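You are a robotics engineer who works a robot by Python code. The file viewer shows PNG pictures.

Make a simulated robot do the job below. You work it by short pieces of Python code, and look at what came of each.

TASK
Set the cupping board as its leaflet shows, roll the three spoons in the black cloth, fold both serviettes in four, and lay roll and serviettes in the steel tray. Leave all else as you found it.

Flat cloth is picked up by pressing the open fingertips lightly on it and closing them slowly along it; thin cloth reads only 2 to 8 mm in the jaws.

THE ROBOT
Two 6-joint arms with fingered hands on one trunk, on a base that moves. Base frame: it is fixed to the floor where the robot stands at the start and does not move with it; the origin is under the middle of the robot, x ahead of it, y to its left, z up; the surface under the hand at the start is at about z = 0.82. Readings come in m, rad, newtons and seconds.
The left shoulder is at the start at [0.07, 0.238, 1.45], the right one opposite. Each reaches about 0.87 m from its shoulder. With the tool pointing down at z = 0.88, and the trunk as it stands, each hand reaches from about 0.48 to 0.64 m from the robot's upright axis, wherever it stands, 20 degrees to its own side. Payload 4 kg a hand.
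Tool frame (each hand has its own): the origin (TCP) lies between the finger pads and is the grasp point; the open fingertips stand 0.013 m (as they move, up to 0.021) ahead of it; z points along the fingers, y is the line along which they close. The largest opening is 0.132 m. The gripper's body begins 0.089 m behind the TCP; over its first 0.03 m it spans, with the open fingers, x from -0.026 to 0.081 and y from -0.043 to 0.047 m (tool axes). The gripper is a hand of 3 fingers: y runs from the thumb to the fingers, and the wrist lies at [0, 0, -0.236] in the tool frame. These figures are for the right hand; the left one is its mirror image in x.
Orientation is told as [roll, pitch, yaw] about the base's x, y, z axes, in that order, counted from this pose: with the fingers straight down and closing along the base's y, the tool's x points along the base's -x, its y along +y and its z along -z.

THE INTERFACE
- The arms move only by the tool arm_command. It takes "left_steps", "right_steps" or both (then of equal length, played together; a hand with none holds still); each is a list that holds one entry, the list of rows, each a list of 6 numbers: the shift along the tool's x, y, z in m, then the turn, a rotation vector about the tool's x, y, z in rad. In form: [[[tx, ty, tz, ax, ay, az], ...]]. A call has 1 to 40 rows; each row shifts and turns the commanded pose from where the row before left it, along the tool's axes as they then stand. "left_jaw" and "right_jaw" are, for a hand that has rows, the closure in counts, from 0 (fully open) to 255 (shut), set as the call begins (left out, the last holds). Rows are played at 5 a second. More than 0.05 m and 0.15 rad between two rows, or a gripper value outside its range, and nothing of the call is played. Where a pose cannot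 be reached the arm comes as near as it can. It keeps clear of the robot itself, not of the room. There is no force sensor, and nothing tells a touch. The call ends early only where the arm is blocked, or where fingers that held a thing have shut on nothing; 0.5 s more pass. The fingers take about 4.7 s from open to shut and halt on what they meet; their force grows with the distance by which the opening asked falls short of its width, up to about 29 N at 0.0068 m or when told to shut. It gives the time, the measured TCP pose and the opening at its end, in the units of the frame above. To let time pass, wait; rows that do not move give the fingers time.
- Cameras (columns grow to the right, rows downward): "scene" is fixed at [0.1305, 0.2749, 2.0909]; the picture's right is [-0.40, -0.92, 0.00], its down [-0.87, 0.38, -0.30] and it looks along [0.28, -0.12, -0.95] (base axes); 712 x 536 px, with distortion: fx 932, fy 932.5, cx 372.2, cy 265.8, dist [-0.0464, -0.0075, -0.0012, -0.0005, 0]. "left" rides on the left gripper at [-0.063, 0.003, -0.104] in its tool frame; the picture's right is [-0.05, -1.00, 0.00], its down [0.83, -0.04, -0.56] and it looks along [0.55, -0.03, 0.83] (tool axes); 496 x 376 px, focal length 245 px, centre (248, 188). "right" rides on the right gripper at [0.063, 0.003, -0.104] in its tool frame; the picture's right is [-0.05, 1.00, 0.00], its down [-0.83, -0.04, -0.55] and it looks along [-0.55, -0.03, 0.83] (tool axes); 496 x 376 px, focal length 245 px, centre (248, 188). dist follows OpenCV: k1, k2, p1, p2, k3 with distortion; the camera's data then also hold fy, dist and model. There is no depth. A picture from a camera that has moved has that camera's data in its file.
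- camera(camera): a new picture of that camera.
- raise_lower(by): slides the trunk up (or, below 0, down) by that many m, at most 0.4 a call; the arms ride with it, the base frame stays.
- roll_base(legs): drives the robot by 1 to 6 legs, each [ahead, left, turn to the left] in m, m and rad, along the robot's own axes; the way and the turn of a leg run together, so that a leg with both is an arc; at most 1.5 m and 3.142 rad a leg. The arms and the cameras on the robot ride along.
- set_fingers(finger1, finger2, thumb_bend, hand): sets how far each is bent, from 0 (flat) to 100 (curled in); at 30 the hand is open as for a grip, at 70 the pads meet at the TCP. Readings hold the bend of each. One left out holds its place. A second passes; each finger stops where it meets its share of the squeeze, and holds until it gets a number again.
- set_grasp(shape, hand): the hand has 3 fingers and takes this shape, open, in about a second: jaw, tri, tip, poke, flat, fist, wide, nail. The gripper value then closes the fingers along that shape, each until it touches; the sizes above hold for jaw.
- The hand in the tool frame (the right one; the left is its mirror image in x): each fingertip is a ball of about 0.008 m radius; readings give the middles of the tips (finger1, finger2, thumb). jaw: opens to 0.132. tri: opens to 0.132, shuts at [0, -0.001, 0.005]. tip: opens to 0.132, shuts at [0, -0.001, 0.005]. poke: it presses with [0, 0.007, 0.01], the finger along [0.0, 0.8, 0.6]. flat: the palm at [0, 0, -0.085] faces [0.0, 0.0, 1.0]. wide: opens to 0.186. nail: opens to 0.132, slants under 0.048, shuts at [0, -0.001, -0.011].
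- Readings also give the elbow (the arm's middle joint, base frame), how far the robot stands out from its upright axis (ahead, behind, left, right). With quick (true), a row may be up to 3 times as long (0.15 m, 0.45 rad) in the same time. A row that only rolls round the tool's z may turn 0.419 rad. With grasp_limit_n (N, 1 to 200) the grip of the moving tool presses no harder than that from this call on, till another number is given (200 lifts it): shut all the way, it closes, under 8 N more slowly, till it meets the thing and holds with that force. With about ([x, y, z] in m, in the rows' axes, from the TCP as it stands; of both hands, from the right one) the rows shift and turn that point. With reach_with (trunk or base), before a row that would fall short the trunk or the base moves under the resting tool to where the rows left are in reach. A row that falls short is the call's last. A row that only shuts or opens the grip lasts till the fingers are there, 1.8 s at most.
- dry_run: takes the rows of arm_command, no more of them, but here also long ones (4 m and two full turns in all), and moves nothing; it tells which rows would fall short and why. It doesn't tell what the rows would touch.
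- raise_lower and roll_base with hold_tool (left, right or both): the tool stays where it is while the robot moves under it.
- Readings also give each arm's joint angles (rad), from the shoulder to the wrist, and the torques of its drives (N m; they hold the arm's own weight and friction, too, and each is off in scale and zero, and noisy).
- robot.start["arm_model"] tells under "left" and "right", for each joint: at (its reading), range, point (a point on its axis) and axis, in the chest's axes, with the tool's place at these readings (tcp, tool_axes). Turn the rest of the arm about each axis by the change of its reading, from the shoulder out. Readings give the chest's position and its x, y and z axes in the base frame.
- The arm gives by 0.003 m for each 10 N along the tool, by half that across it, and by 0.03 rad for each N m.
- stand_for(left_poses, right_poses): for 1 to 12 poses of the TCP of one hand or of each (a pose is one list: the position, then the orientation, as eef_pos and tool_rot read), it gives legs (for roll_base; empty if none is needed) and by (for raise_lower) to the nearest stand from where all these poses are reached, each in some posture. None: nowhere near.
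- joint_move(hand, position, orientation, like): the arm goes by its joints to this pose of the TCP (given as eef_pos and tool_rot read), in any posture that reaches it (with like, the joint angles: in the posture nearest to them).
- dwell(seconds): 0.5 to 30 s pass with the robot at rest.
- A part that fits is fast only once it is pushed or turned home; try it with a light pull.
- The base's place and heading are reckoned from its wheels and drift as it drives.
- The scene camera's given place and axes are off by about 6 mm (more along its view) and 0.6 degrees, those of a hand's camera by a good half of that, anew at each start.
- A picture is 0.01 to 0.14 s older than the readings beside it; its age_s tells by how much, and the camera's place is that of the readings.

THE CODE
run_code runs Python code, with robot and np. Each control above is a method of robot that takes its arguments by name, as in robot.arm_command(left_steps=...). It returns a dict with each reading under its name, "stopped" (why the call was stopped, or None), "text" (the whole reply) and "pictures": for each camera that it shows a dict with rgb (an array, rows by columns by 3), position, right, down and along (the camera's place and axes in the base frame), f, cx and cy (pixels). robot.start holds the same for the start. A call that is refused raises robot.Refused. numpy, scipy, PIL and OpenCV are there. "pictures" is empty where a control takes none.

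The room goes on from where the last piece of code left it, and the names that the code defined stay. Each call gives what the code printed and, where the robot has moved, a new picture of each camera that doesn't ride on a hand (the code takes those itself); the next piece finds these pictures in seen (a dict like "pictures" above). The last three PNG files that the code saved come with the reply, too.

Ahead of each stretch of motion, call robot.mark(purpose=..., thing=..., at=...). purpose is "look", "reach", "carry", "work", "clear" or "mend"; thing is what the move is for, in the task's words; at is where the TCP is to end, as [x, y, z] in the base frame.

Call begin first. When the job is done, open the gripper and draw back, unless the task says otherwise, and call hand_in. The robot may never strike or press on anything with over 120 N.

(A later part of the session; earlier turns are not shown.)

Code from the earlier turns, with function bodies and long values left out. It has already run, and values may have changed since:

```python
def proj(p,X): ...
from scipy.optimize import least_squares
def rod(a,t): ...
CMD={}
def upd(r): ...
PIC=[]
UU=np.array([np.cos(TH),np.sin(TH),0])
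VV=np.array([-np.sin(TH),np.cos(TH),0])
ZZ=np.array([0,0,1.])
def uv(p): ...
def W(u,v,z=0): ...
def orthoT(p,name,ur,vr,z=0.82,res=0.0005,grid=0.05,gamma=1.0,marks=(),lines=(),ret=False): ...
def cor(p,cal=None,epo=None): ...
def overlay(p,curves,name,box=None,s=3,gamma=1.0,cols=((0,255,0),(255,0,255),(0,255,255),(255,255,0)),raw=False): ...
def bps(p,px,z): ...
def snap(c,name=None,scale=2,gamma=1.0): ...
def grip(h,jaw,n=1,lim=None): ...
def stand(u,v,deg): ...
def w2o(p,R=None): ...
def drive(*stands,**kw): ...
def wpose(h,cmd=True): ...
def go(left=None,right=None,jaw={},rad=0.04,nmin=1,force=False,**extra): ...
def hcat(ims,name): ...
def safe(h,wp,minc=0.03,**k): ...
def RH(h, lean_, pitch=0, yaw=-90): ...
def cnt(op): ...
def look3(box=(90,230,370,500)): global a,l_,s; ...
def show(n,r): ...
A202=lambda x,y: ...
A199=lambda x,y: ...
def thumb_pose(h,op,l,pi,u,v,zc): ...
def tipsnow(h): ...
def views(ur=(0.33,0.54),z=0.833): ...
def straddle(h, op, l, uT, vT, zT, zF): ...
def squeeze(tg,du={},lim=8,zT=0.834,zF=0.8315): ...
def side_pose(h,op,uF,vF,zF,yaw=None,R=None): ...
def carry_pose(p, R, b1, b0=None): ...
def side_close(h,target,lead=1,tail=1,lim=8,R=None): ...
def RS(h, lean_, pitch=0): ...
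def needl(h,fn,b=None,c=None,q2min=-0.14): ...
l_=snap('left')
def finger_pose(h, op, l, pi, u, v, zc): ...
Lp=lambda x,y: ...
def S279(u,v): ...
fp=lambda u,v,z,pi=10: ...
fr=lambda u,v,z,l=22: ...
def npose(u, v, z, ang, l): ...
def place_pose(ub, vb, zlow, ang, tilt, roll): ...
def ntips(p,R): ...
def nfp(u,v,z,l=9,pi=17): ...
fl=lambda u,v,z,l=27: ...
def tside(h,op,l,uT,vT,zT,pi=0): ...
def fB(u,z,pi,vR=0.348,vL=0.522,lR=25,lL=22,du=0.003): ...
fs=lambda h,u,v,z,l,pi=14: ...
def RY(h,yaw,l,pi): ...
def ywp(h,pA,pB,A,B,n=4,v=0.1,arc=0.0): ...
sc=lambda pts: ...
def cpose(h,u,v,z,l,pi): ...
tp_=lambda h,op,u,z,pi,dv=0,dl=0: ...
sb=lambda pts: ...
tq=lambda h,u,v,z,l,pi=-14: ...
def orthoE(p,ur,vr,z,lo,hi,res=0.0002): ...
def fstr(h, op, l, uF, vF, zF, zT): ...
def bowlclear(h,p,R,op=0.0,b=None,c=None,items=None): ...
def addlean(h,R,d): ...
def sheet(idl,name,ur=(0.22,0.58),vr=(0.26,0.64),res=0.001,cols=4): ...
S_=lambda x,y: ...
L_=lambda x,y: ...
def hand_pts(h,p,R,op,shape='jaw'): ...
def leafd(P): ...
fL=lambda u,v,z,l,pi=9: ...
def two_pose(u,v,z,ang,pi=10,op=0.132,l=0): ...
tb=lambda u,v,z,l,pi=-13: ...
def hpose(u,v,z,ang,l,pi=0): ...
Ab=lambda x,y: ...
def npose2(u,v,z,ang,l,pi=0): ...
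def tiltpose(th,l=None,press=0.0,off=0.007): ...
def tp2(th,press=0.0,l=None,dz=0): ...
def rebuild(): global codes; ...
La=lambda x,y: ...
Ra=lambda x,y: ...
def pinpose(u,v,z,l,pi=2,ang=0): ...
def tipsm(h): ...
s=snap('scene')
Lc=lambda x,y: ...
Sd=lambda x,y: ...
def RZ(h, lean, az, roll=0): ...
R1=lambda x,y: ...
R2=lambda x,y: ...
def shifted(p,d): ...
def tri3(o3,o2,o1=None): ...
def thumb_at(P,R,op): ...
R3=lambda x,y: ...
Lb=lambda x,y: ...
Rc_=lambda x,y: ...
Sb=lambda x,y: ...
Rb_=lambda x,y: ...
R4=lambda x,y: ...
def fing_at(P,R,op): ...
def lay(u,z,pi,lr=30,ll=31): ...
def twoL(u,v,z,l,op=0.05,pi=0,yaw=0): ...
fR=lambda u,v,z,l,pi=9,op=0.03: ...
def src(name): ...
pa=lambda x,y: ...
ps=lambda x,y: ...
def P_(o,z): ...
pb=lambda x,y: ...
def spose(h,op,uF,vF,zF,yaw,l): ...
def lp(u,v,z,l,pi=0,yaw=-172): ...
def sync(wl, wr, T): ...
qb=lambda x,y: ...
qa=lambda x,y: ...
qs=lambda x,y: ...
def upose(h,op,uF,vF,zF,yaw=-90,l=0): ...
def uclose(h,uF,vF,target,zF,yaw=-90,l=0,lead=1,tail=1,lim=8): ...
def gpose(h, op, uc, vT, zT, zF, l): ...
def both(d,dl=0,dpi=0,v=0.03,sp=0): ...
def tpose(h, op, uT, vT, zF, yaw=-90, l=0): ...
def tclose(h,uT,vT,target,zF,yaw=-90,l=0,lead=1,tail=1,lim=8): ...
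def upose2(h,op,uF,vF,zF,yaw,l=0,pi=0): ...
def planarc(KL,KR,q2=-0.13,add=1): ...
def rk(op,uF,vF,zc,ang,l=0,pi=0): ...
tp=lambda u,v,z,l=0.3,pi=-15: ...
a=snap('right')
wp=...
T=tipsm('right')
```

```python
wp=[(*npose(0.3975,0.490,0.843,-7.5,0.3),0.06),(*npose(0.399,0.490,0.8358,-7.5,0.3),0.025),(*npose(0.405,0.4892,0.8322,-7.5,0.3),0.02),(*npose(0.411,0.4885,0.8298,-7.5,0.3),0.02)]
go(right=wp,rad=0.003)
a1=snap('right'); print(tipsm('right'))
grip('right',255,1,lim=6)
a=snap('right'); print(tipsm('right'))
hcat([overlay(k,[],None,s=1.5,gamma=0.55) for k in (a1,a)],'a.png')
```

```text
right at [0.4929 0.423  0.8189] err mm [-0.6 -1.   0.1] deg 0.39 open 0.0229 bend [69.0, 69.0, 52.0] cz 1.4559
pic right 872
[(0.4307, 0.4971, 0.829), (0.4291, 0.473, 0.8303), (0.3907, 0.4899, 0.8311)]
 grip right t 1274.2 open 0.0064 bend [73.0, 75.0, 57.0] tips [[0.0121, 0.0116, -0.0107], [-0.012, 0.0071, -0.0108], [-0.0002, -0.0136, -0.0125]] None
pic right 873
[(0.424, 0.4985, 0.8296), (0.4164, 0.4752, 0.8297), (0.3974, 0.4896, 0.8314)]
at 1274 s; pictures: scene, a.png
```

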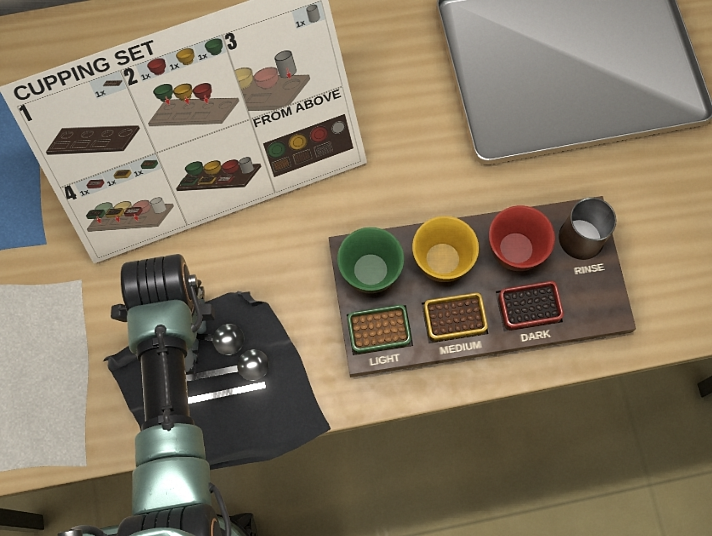

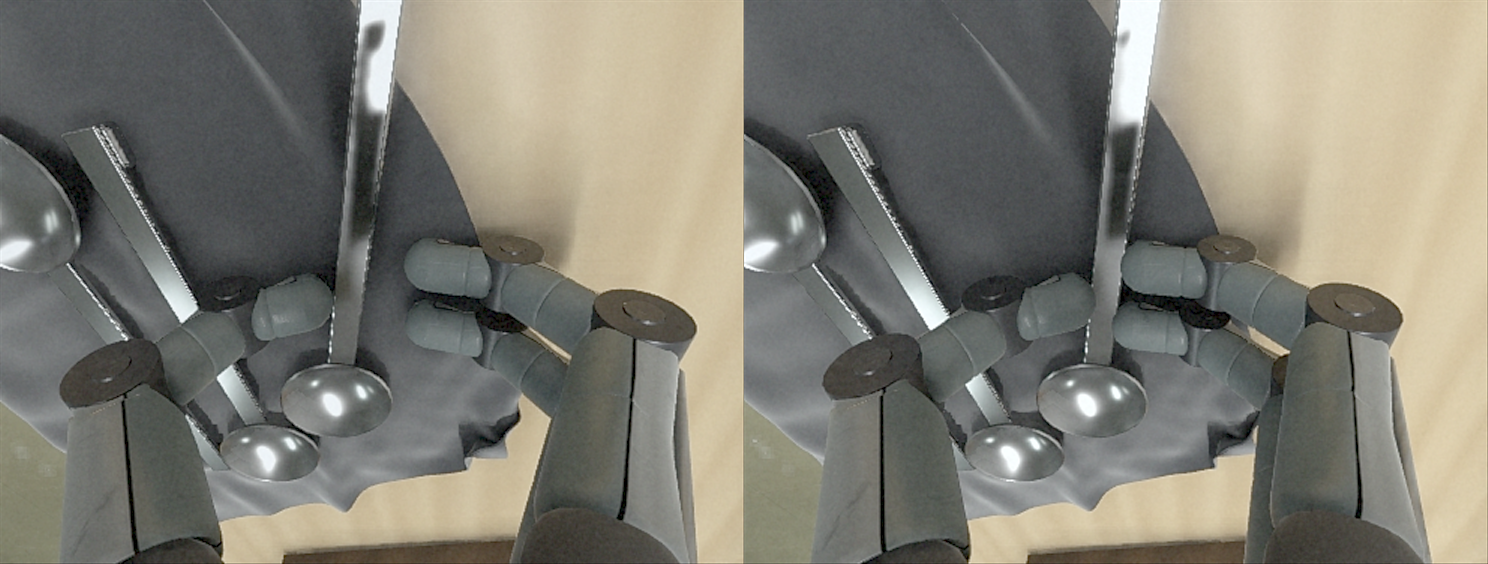

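```python
B1=bps(a,np.array([[(1092-744)/1.5,398/1.5]]),0.8315)[0]; H1=bps(a,np.array([[(1137-744)/1.5,20/1.5]]),0.831)[0]
b_,h_=uv(B1),uv(H1); ang=np.degrees(np.arctan2(-(h_-b_)[0],(h_-b_)[1])); print(b_,h_,ang)
dang=15-ang; g0=np.array([0.411,0.4885]); rel=b_-g0; c_,s_=np.cos(np.radians(dang)),np.sin(np.radians(dang))
rel2=np.array([c_*rel[0]-s_*rel[1],s_*rel[0]+c_*rel[1]]); g1=np.array([0.3525,0.4115])-rel2; A1=-7.5+dang; print(g1,A1)
robot.mark(purpose='carry',thing='spoon 1 (on top of the other two)',at=[float(x) for x in w2o(npose(*g1,0.841,A1,0.3)[0])])
wp=[(*npose(*g0,0.838,-7.5,0.3),0.03),(*npose(0.405,0.486,0.853,-4,0.3),0.05),(*npose(g1[0]+0.003,g1[1]+0.001,0.854,A1,0.3),0.07),(*npose(*g1,0.847,A1,0.3),0.03)]
safe('right',wp,op=0.0,rad=0.008)
go(right=wp,rad=0.008)
look3(); T=tipsm('right'); print(T)
i1=orthoT(cor(a),None,(0.28,0.42),(0.36,0.58),z=0.8325,res=0.0003,grid=0.01,gamma=0.5); i2=orthoT(cor(a),None,(0.28,0.42),(0.36,0.58),z=0.8485,res=0.0003,grid=0.01,gamma=0.5); hcat([i1,i2],'b.png')
```

```text
[0.3952 0.4439] [0.4297 0.5577] -16.85388101676995
[0.3423 0.4577] 24.35388101676995
right rows 10 margin 0.17 leaflet (0.081, 'f1', [0.411, 0.489])
  right at [0.4202 0.404  0.8364] err mm [-0.5 -0.9  0.4] deg 0.37 open 0.0013 bend [74.0, 76.0, 88.0] cz 1.4559
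pic right 874
pic left 875
pic scene 876
[(0.3439, 0.4712, 0.8482), (0.3518, 0.4472, 0.8471), (0.331, 0.4513, 0.8483)]
at 1277 s; pictures: scene, a.png, s.png, b.png
```

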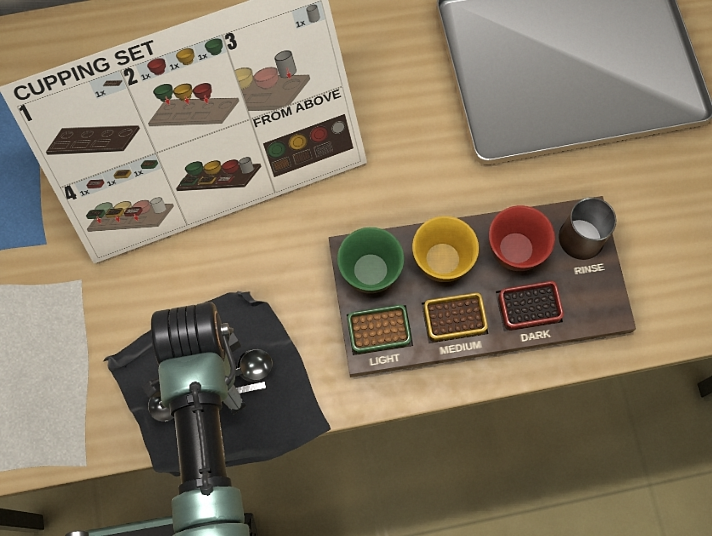

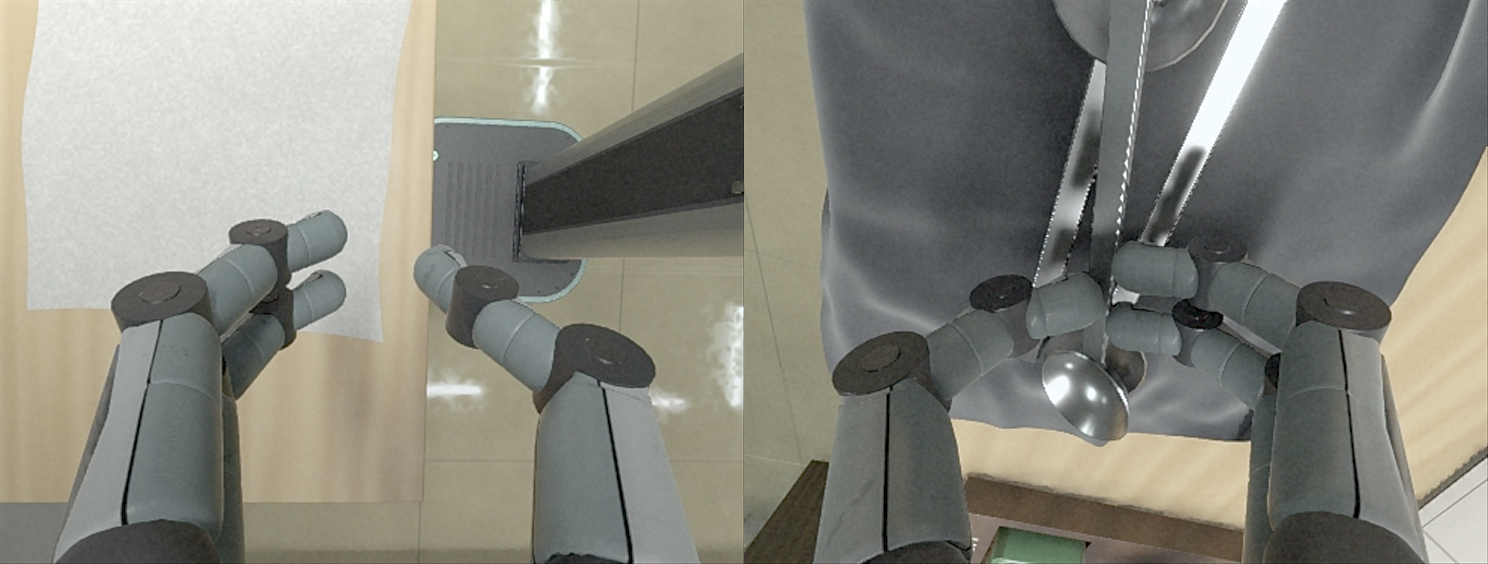

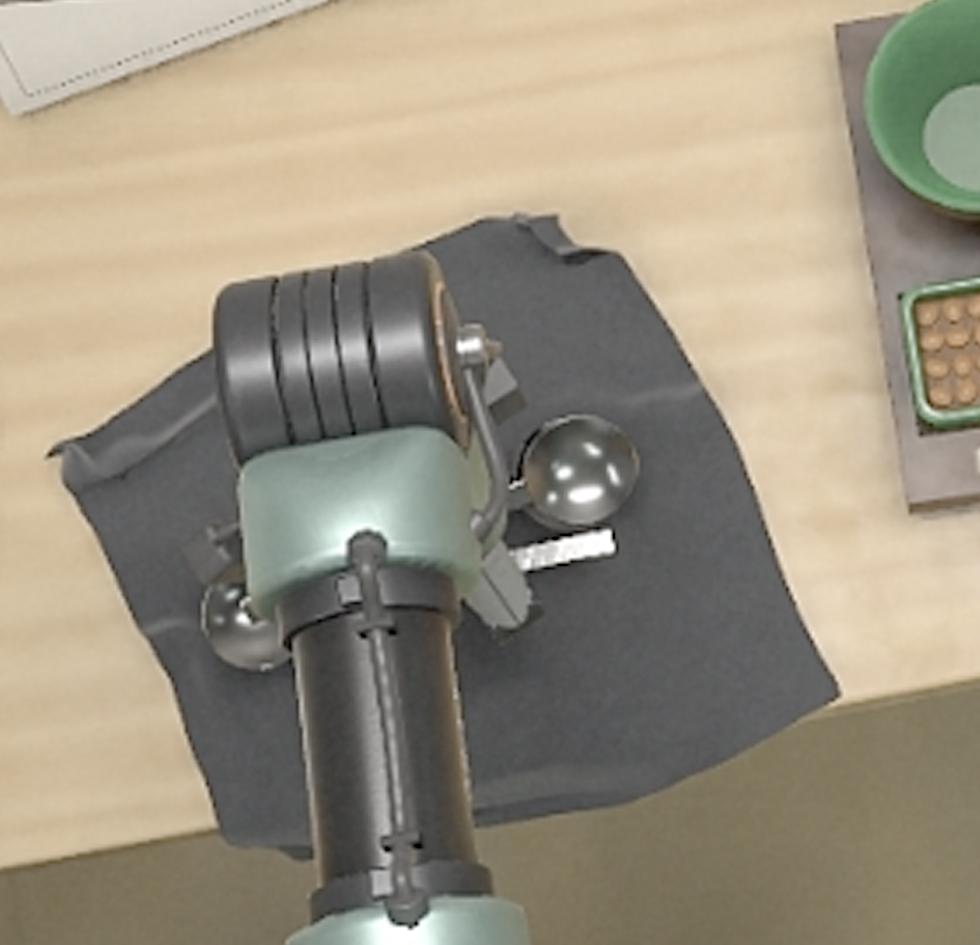

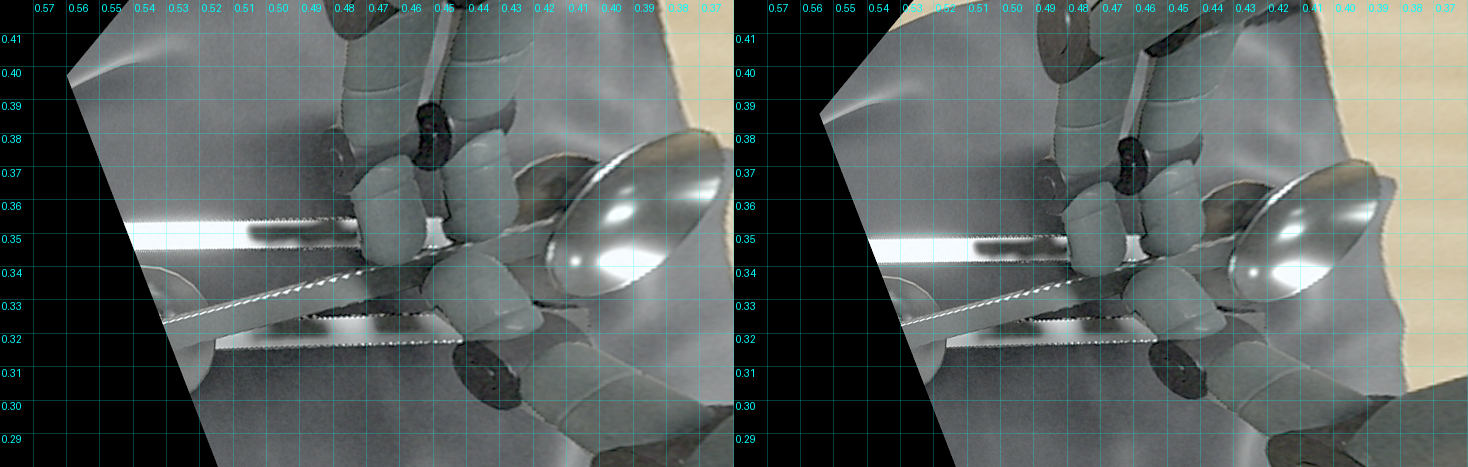

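```python
overlay(a,[],'b.png',box=(180,215,280,305),s=10,gamma=0.6)
overlay(s,[],'c.png',box=(225,335,285,395),s=14,gamma=0.6)
```

```text
at 1277 s; pictures: b.png, c.png
```

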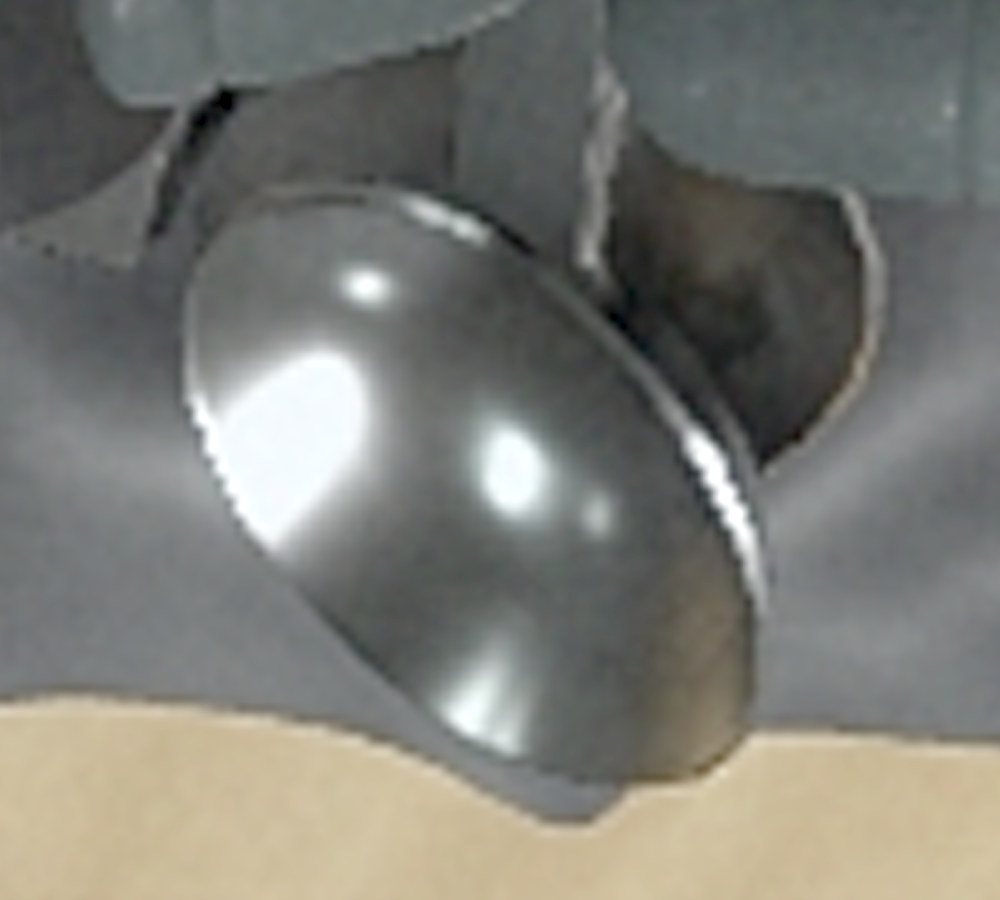

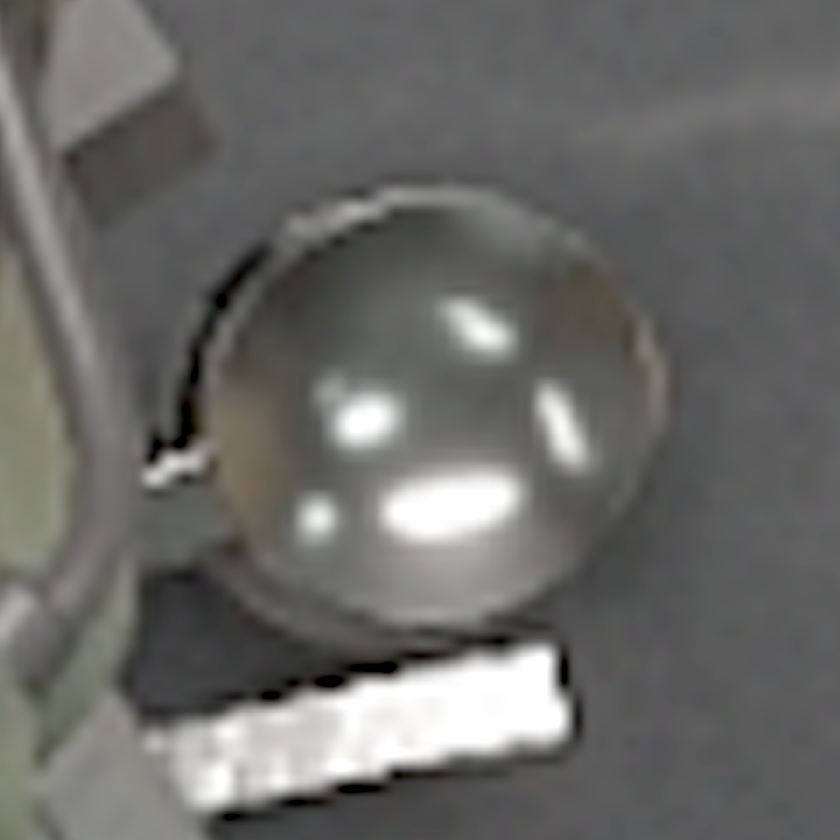

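```python
E=np.array([(186,330),(215,230),(300,185),(400,192),(500,232),(600,312),(690,420),(745,540),(760,660),(720,762),(630,783),(520,762),(400,690),(290,578),(210,450)])/10+[180,215]
def circ(x,r=0.022):
    c=W(*x[:3]); n=rod(VV,x[3])@rod(UU,x[4])@ZZ; e1=np.cross(VV,n); e1/=np.linalg.norm(e1); e2=np.cross(n,e1); t=np.linspace(0,2*np.pi,720)
    return c+r*(np.cos(t)[:,None]*e1+np.sin(t)[:,None]*e2),n
qa=cor(a)
def res(x):
    P=proj(qa,circ(x)[0]); return np.linalg.norm(P[None]-E[:,None],axis=2).min(1)
o=least_squares(res,[0.352,0.412,0.85,-0.5,0],x_scale=[.001,.001,.001,.02,.02]); n_=circ(o.x)[1]
print(o.x,np.abs(o.fun).mean(),'normal u,v,z',n_@UU,n_@VV,n_[2])
print('scene',uv(bps(s,np.array([[225+435/14,335+405/14]]),o.x[2])[0]),'s2 scene',uv(bps(PIC[871],np.array([[90+570/3.5,230+471/3.5]]),0.8325)[0]),'s2 hand',uv(bps(PIC[869],np.array([[(1060-744)/1.5,393/1.5]]),0.8325)[0]))
```

```text
[ 0.3501  0.4028  0.8424 -0.5615  0.1115] 0.25241591402321806 normal u,v,z -0.5291486745337806 -0.1112971615716138 0.8411983250490013
scene [0.3518 0.3978] s2 scene [0.354  0.4031] s2 hand [0.3547 0.4153]
at 1277 s; pictures: none, as the robot has not moved
```

```python
ax=-np.sin(np.radians(15))*UU+np.cos(np.radians(15))*VV
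def nrot(u,v,z,d):
    p,R=npose(u,v,z,A1,0.3); Q=rod(ax,np.radians(d)); c=W(u,v,z); return c+Q@(p-c),Q@R
g2=g1+[0.002,0.0055]
wp=[(*nrot(g2[0],g2[1],0.8475,11),0.02),(*nrot(*g2,0.8445,14),0.01)]
go(right=wp,rad=0.002)
a1=snap('right')
grip('right',218,1,lim=8)
a=snap('right'); s=snap('scene')
hcat([overlay(k,[],None,s=1.5,gamma=0.55) for k in (a1,a)],'a.png'); overlay(s,[],'s.png',box=(90,230,370,500),s=3.5,gamma=0.6)
```

```text
right at [0.4203 0.4092 0.8343] err mm [-0.6 -0.5  0.5] deg 0.39 open 0.0009 bend [75.0, 76.0, 89.0] cz 1.4559
pic right 877
 grip right t 1279.4 open 0.0176 bend [70.0, 70.0, 53.0] tips [[0.0119, 0.0177, -0.0109], [-0.0127, 0.017, -0.011], [-0.0001, -0.019, -0.0121]] None
pic right 878
pic scene 879
at 1279 s; pictures: scene, a.png, s.png
```

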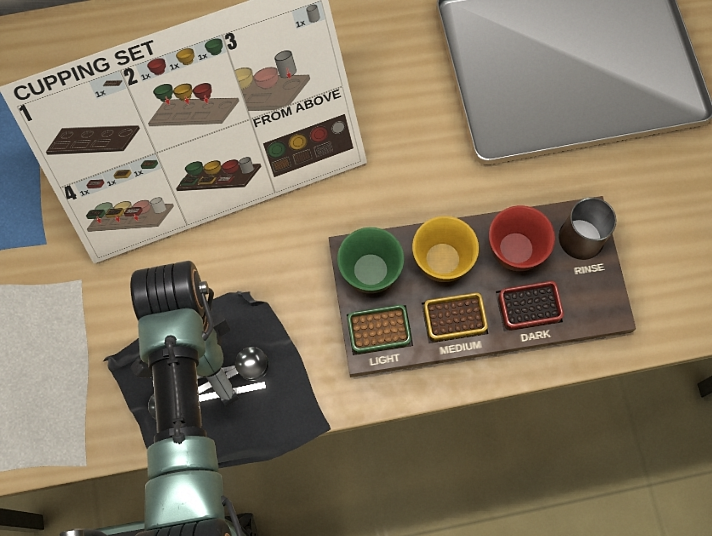

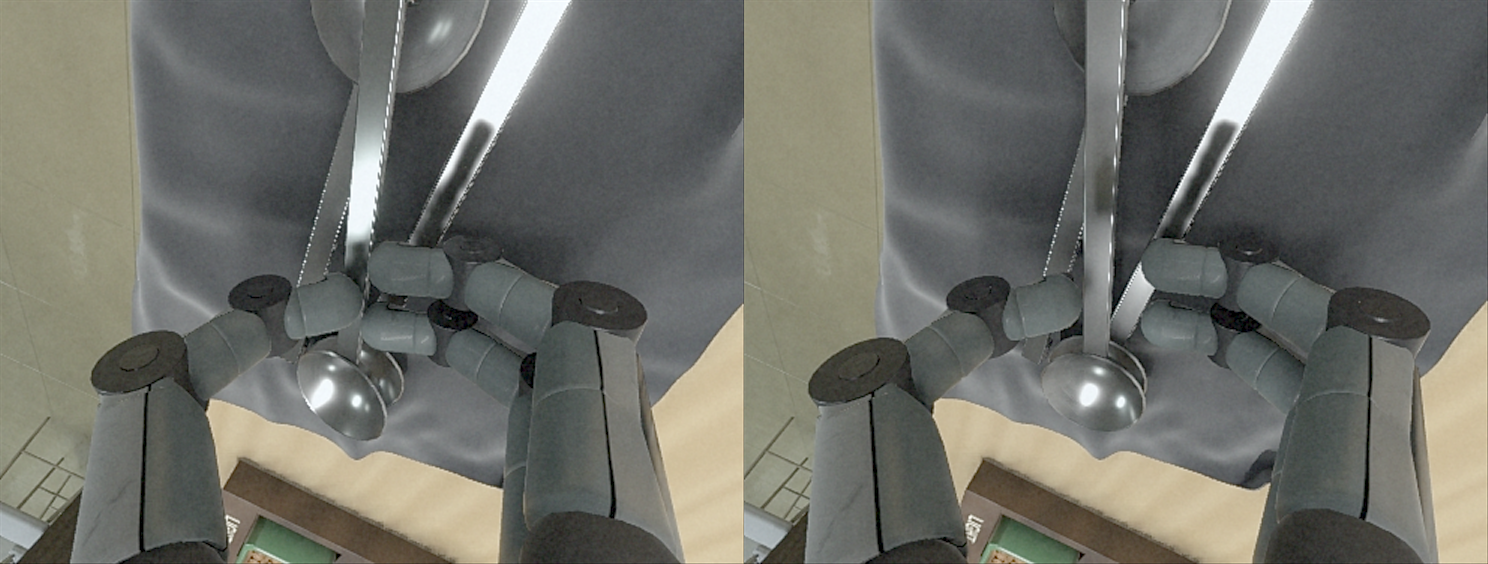

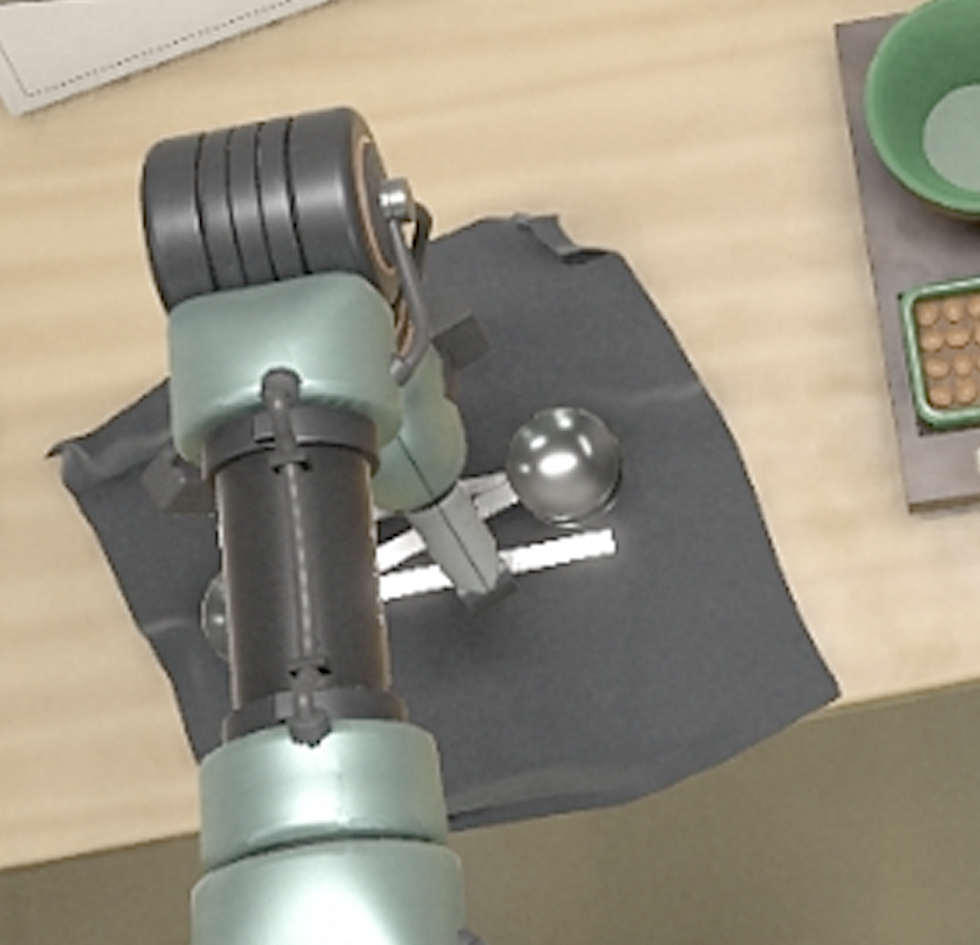

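```python
robot.mark(purpose='reach',thing='black cloth (far right corner)',at=[float(x) for x in w2o(W(0.445,0.405,0.835))])
wp=[(*nrot(g2[0]-0.0015,g2[1],0.853,13),0.025),(*nrot(g2[0],g2[1],0.872,10),0.07),(*cpose('right',0.40,0.52,0.905,2,-4),0.12)]
safe('right',wp,op=0.03,rad=0.008)
go(right=wp,rad=0.008)
aR=snap('right')
r=upd(robot.set_grasp(shape='jaw',hand='right')); CMD.pop('right',None)
drive(stand(0.01,0.605,0))
look3(); print(uv(wpose('right')[0]),uv(wpose('left')[0]))
orthoT(cor(s),'b.png',(0.18,0.52),(0.28,0.66),z=0.825,res=0.0004,grid=0.02,gamma=0.6)
```

```text
right rows 8 margin 0.08 leaflet (0.13, 'f1', [0.4, 0.52])
  right at [0.4873 0.4567 0.9092] err mm [-0.2 -0.   0.2] deg 0.25 open 0.0187 bend [70.0, 70.0, 54.0] cz 1.4559
pic right 880
legs [[ 0.021 -0.117 -0.001]] stopped None now [0.0105 0.6073] deg -0.1 ep 39 t 1284.2
pic right 881
pic left 882
pic scene 883
[0.4205 0.3987] [0.3019 0.7341]
at 1284 s; pictures: scene, a.png, s.png, b.png
```

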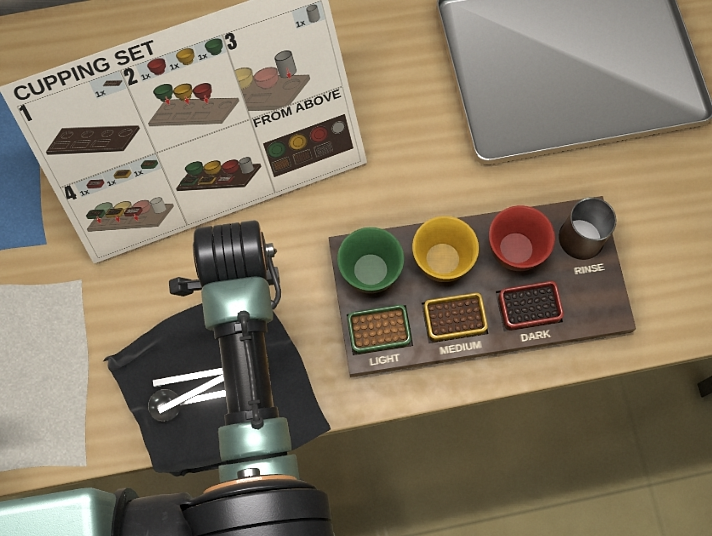

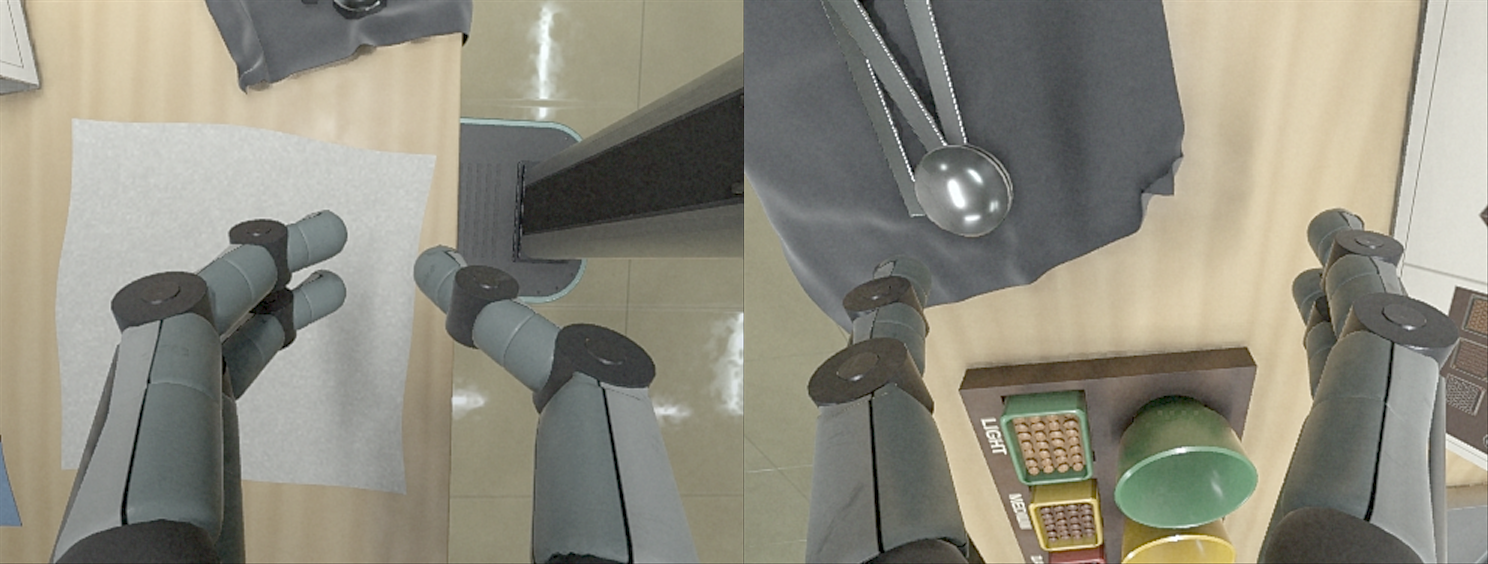

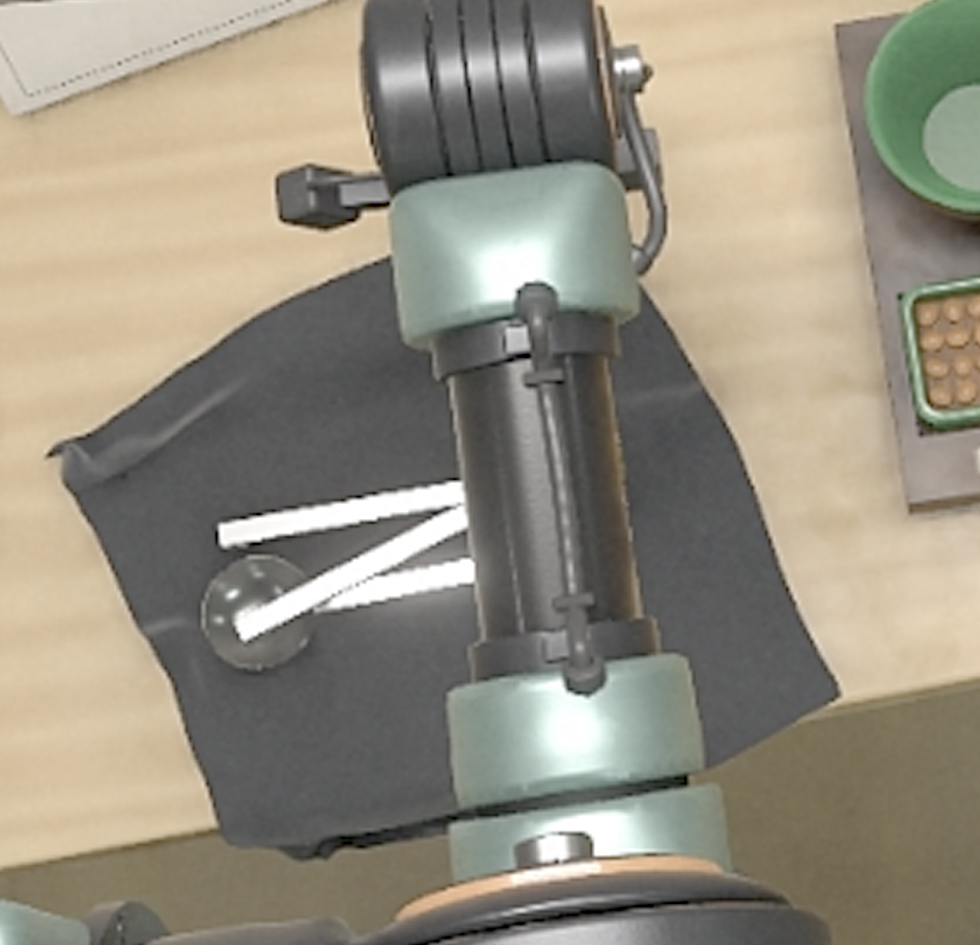

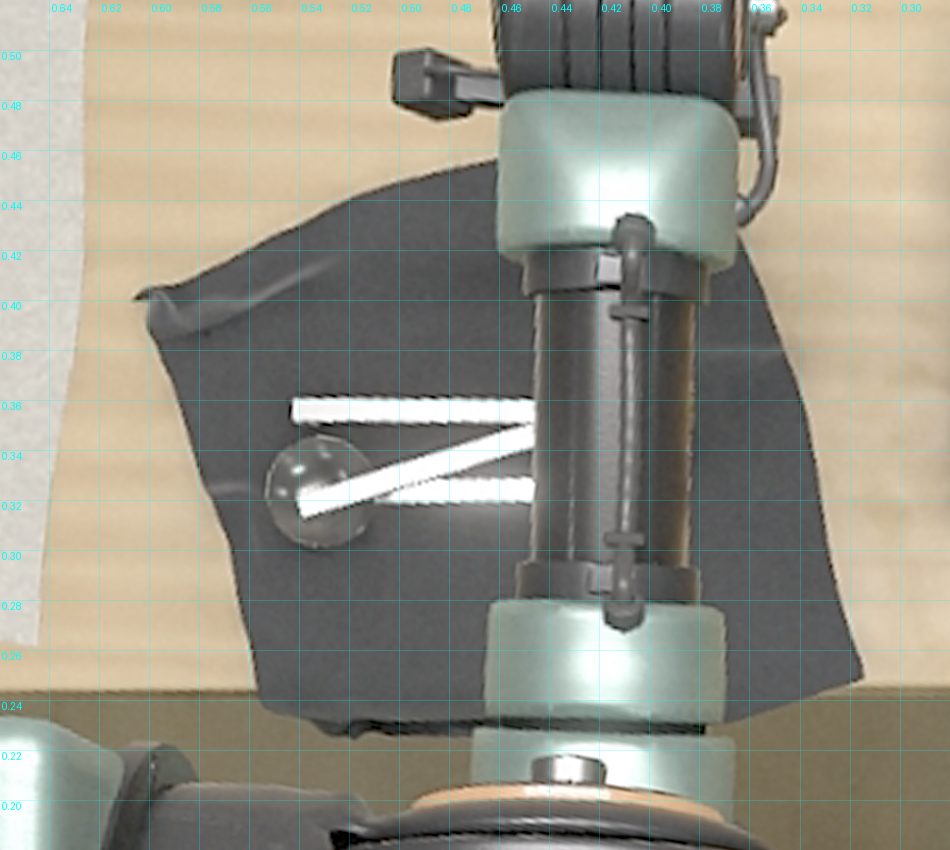

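```python
print('s1 bowl hand',uv(bps(a,np.array([[(964-744)/1.5,190/1.5]]),0.8435)[0]),'scene',uv(bps(PIC[879],np.array([[90+563/3.5,230+465/3.5]]),0.8435)[0]))
i1=orthoT(cor(a),None,(0.36,0.50),(0.33,0.50),z=0.822,res=0.00022,grid=0.01,gamma=0.45); i2=orthoT(cor(PIC[876]),None,(0.36,0.50),(0.33,0.50),z=0.822,res=0.00022,grid=0.01,gamma=0.45); hcat([i1,i2],'b.png')
orthoT(cor(l_),'c.png',(0.22,0.46),(0.48,0.68),z=0.822,res=0.0003,grid=0.01,gamma=0.45)
```

```text
s1 bowl hand [0.3562 0.4145] scene [0.3544 0.4045]
at 1284 s; pictures: b.png, c.png
```

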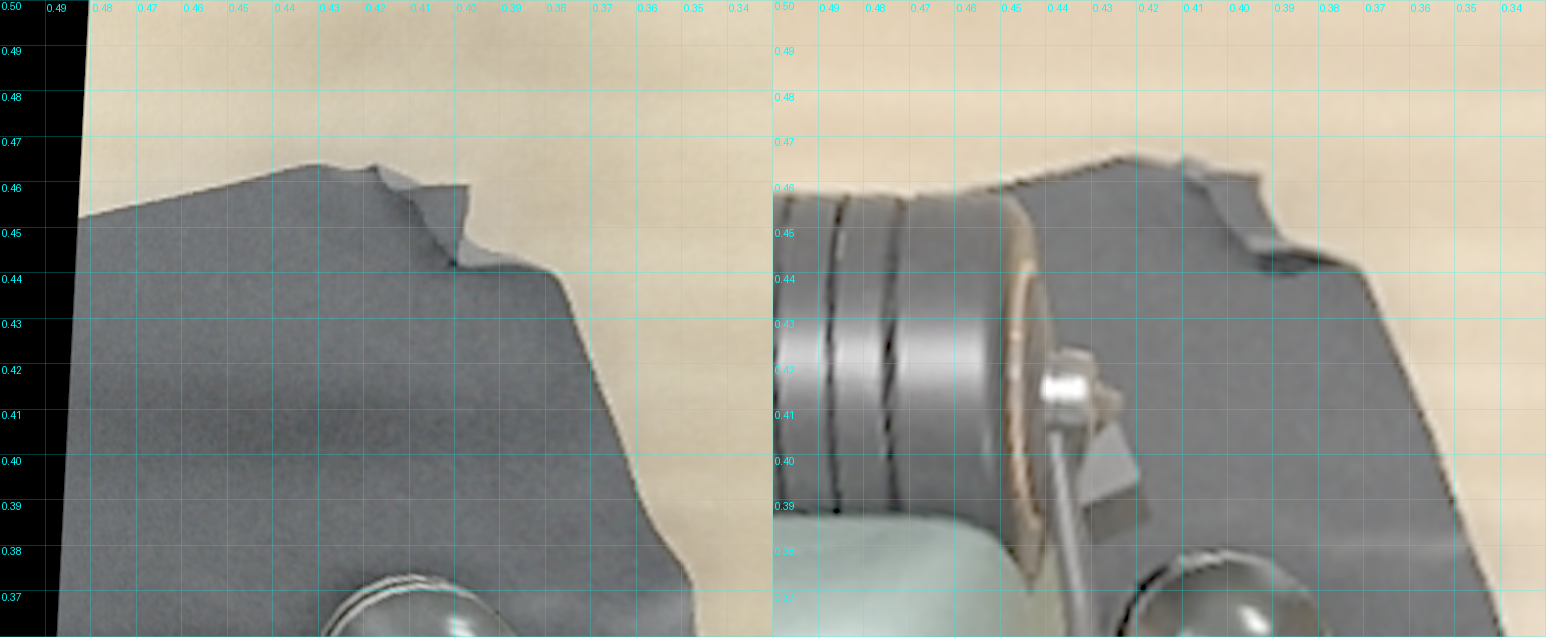

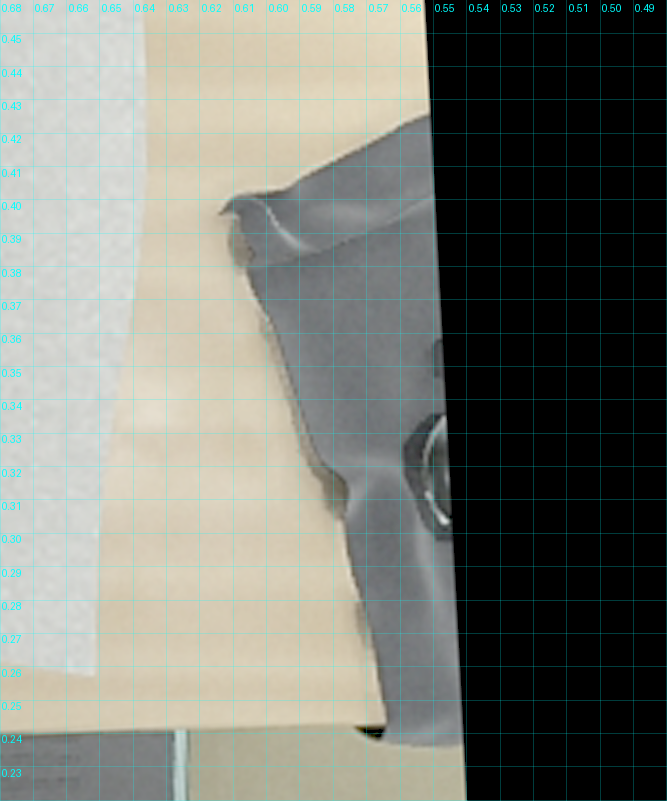

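```python
uT,vT=0.4285,0.4150
wp=[(*tpose('right',0.034,uT-0.004,vT+0.002,0.865,-112),0.02),(*tpose('right',0.034,uT,vT,0.838,-120),0.03)]
safe('right',wp,op=0.06,rad=0.008)
wl=[(*cpose('left',0.33,0.745,0.93,30,0),0.03)]
go(right=wp,left=wl,jaw={'right':cnt(0.034),'left':cnt(0.034)},nmin=18,rad=0.008)
look3(); T=tipsm('right'); print(T)
orthoT(cor(a),'b.png',(0.38,0.52),(0.33,0.50),z=0.823,res=0.00018,grid=0.01,gamma=0.45,marks=[t[:2] for t in T])
```

```text
right rows 16 margin 0.07 leaflet (0.079, 'f1', [0.451, 0.402])
  left at [0.4564 0.6943 0.9331] err mm [ 0.6  2.1 -0.4] deg 0.21 open 0.0352 bend [60.0, 60.0, 59.0] cz 1.4559
  right at [0.5189 0.3332 0.8518] err mm [0.1 1.1 0.8] deg 0.40 open 0.0359 bend [60.0, 60.0, 59.0] cz 1.4559
pic right 884
pic left 885
pic scene 886
[(0.4781, 0.4016, 0.8465), (0.467, 0.3807, 0.8468), (0.4286, 0.4159, 0.8472)]
at 1288 s; pictures: scene, a.png, s.png, b.png
```

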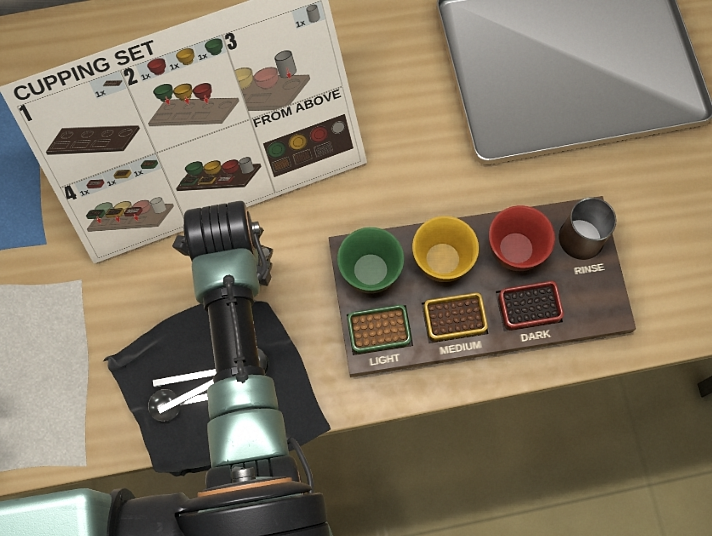

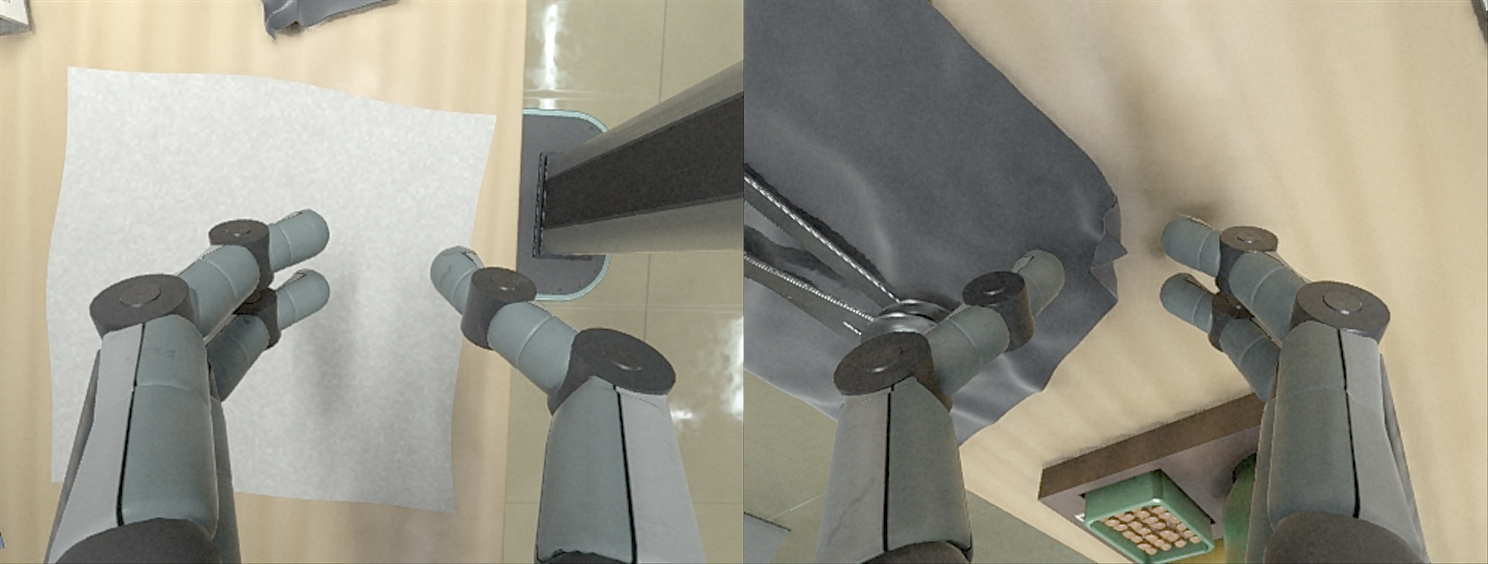

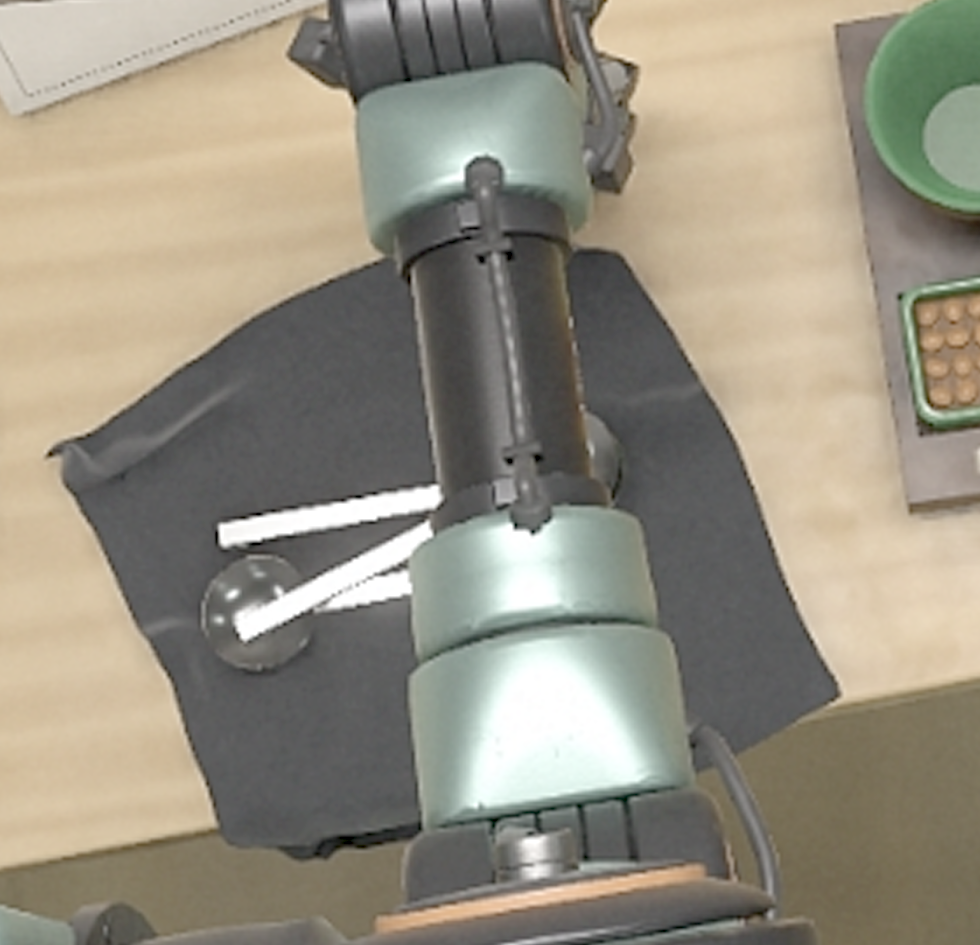

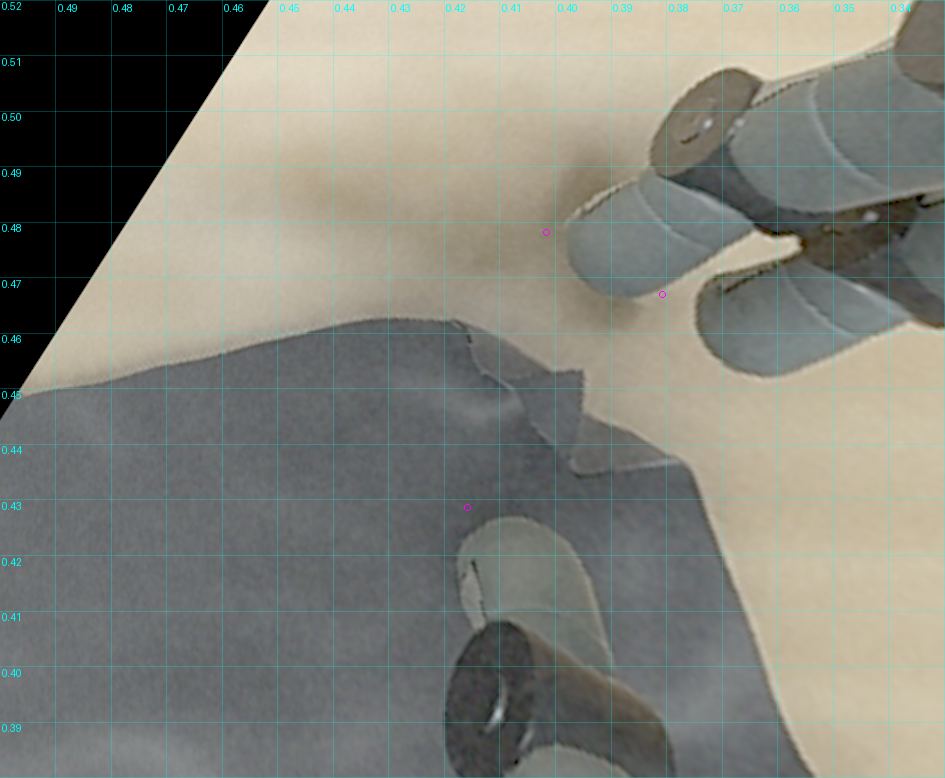

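```python
uT,vT=0.4265,0.4140
go(right=[(*tpose('right',0.034,uT,vT,0.826,-120),0.05),(*tpose('right',0.034,uT,vT,0.8205,-120),0.02)],rad=0.003)
tclose('right',uT+0.0005,vT,0.0,0.8203,yaw=-120,lim=8)
print(tipsm('right'))
p,R=wpose('right'); c=p+0.004*R[:,2]; print(uv(c),c[2])
a1=snap('right')
def cy(h,u,v,z,l,pi,yaw):
    R=RH(h,l,pi,yaw); return W(u,v,z)-0.004*R[:,2],R
robot.mark(purpose='work',thing='black cloth (lift the far right corner)',at=[float(x) for x in w2o(W(0.425,0.402,0.86))])
go(right=[(*cy('right',0.433,0.408,0.84,2,0,-118),0.04),(*cy('right',0.428,0.404,0.853,10,-3,-112),0.04)],rad=0.005)
look3()
```

```text
right at [0.5164 0.3322 0.8342] err mm [-0.3  0.8  0.7] deg 0.40 open 0.0359 bend [60.0, 60.0, 59.0] cz 1.456
  right at [0.5037 0.344  0.8353] err mm [-0.3  1.9  2. ] deg 0.37 open 0.0 bend [70.0, 71.0, 70.0] cz 1.456
[(0.446, 0.4177, 0.8297), (0.4325, 0.3982, 0.8296), (0.4286, 0.4152, 0.8304)]
[0.4348 0.4095] 0.8292999999999998
pic right 887
  right at [0.4963 0.3385 0.8574] err mm [0.2 1.4 0.5] deg 0.25 open 0.0 bend [71.0, 71.0, 70.0] cz 1.4559
pic right 888
pic left 889
pic scene 890
at 1293 s; pictures: scene, a.png, s.png
```

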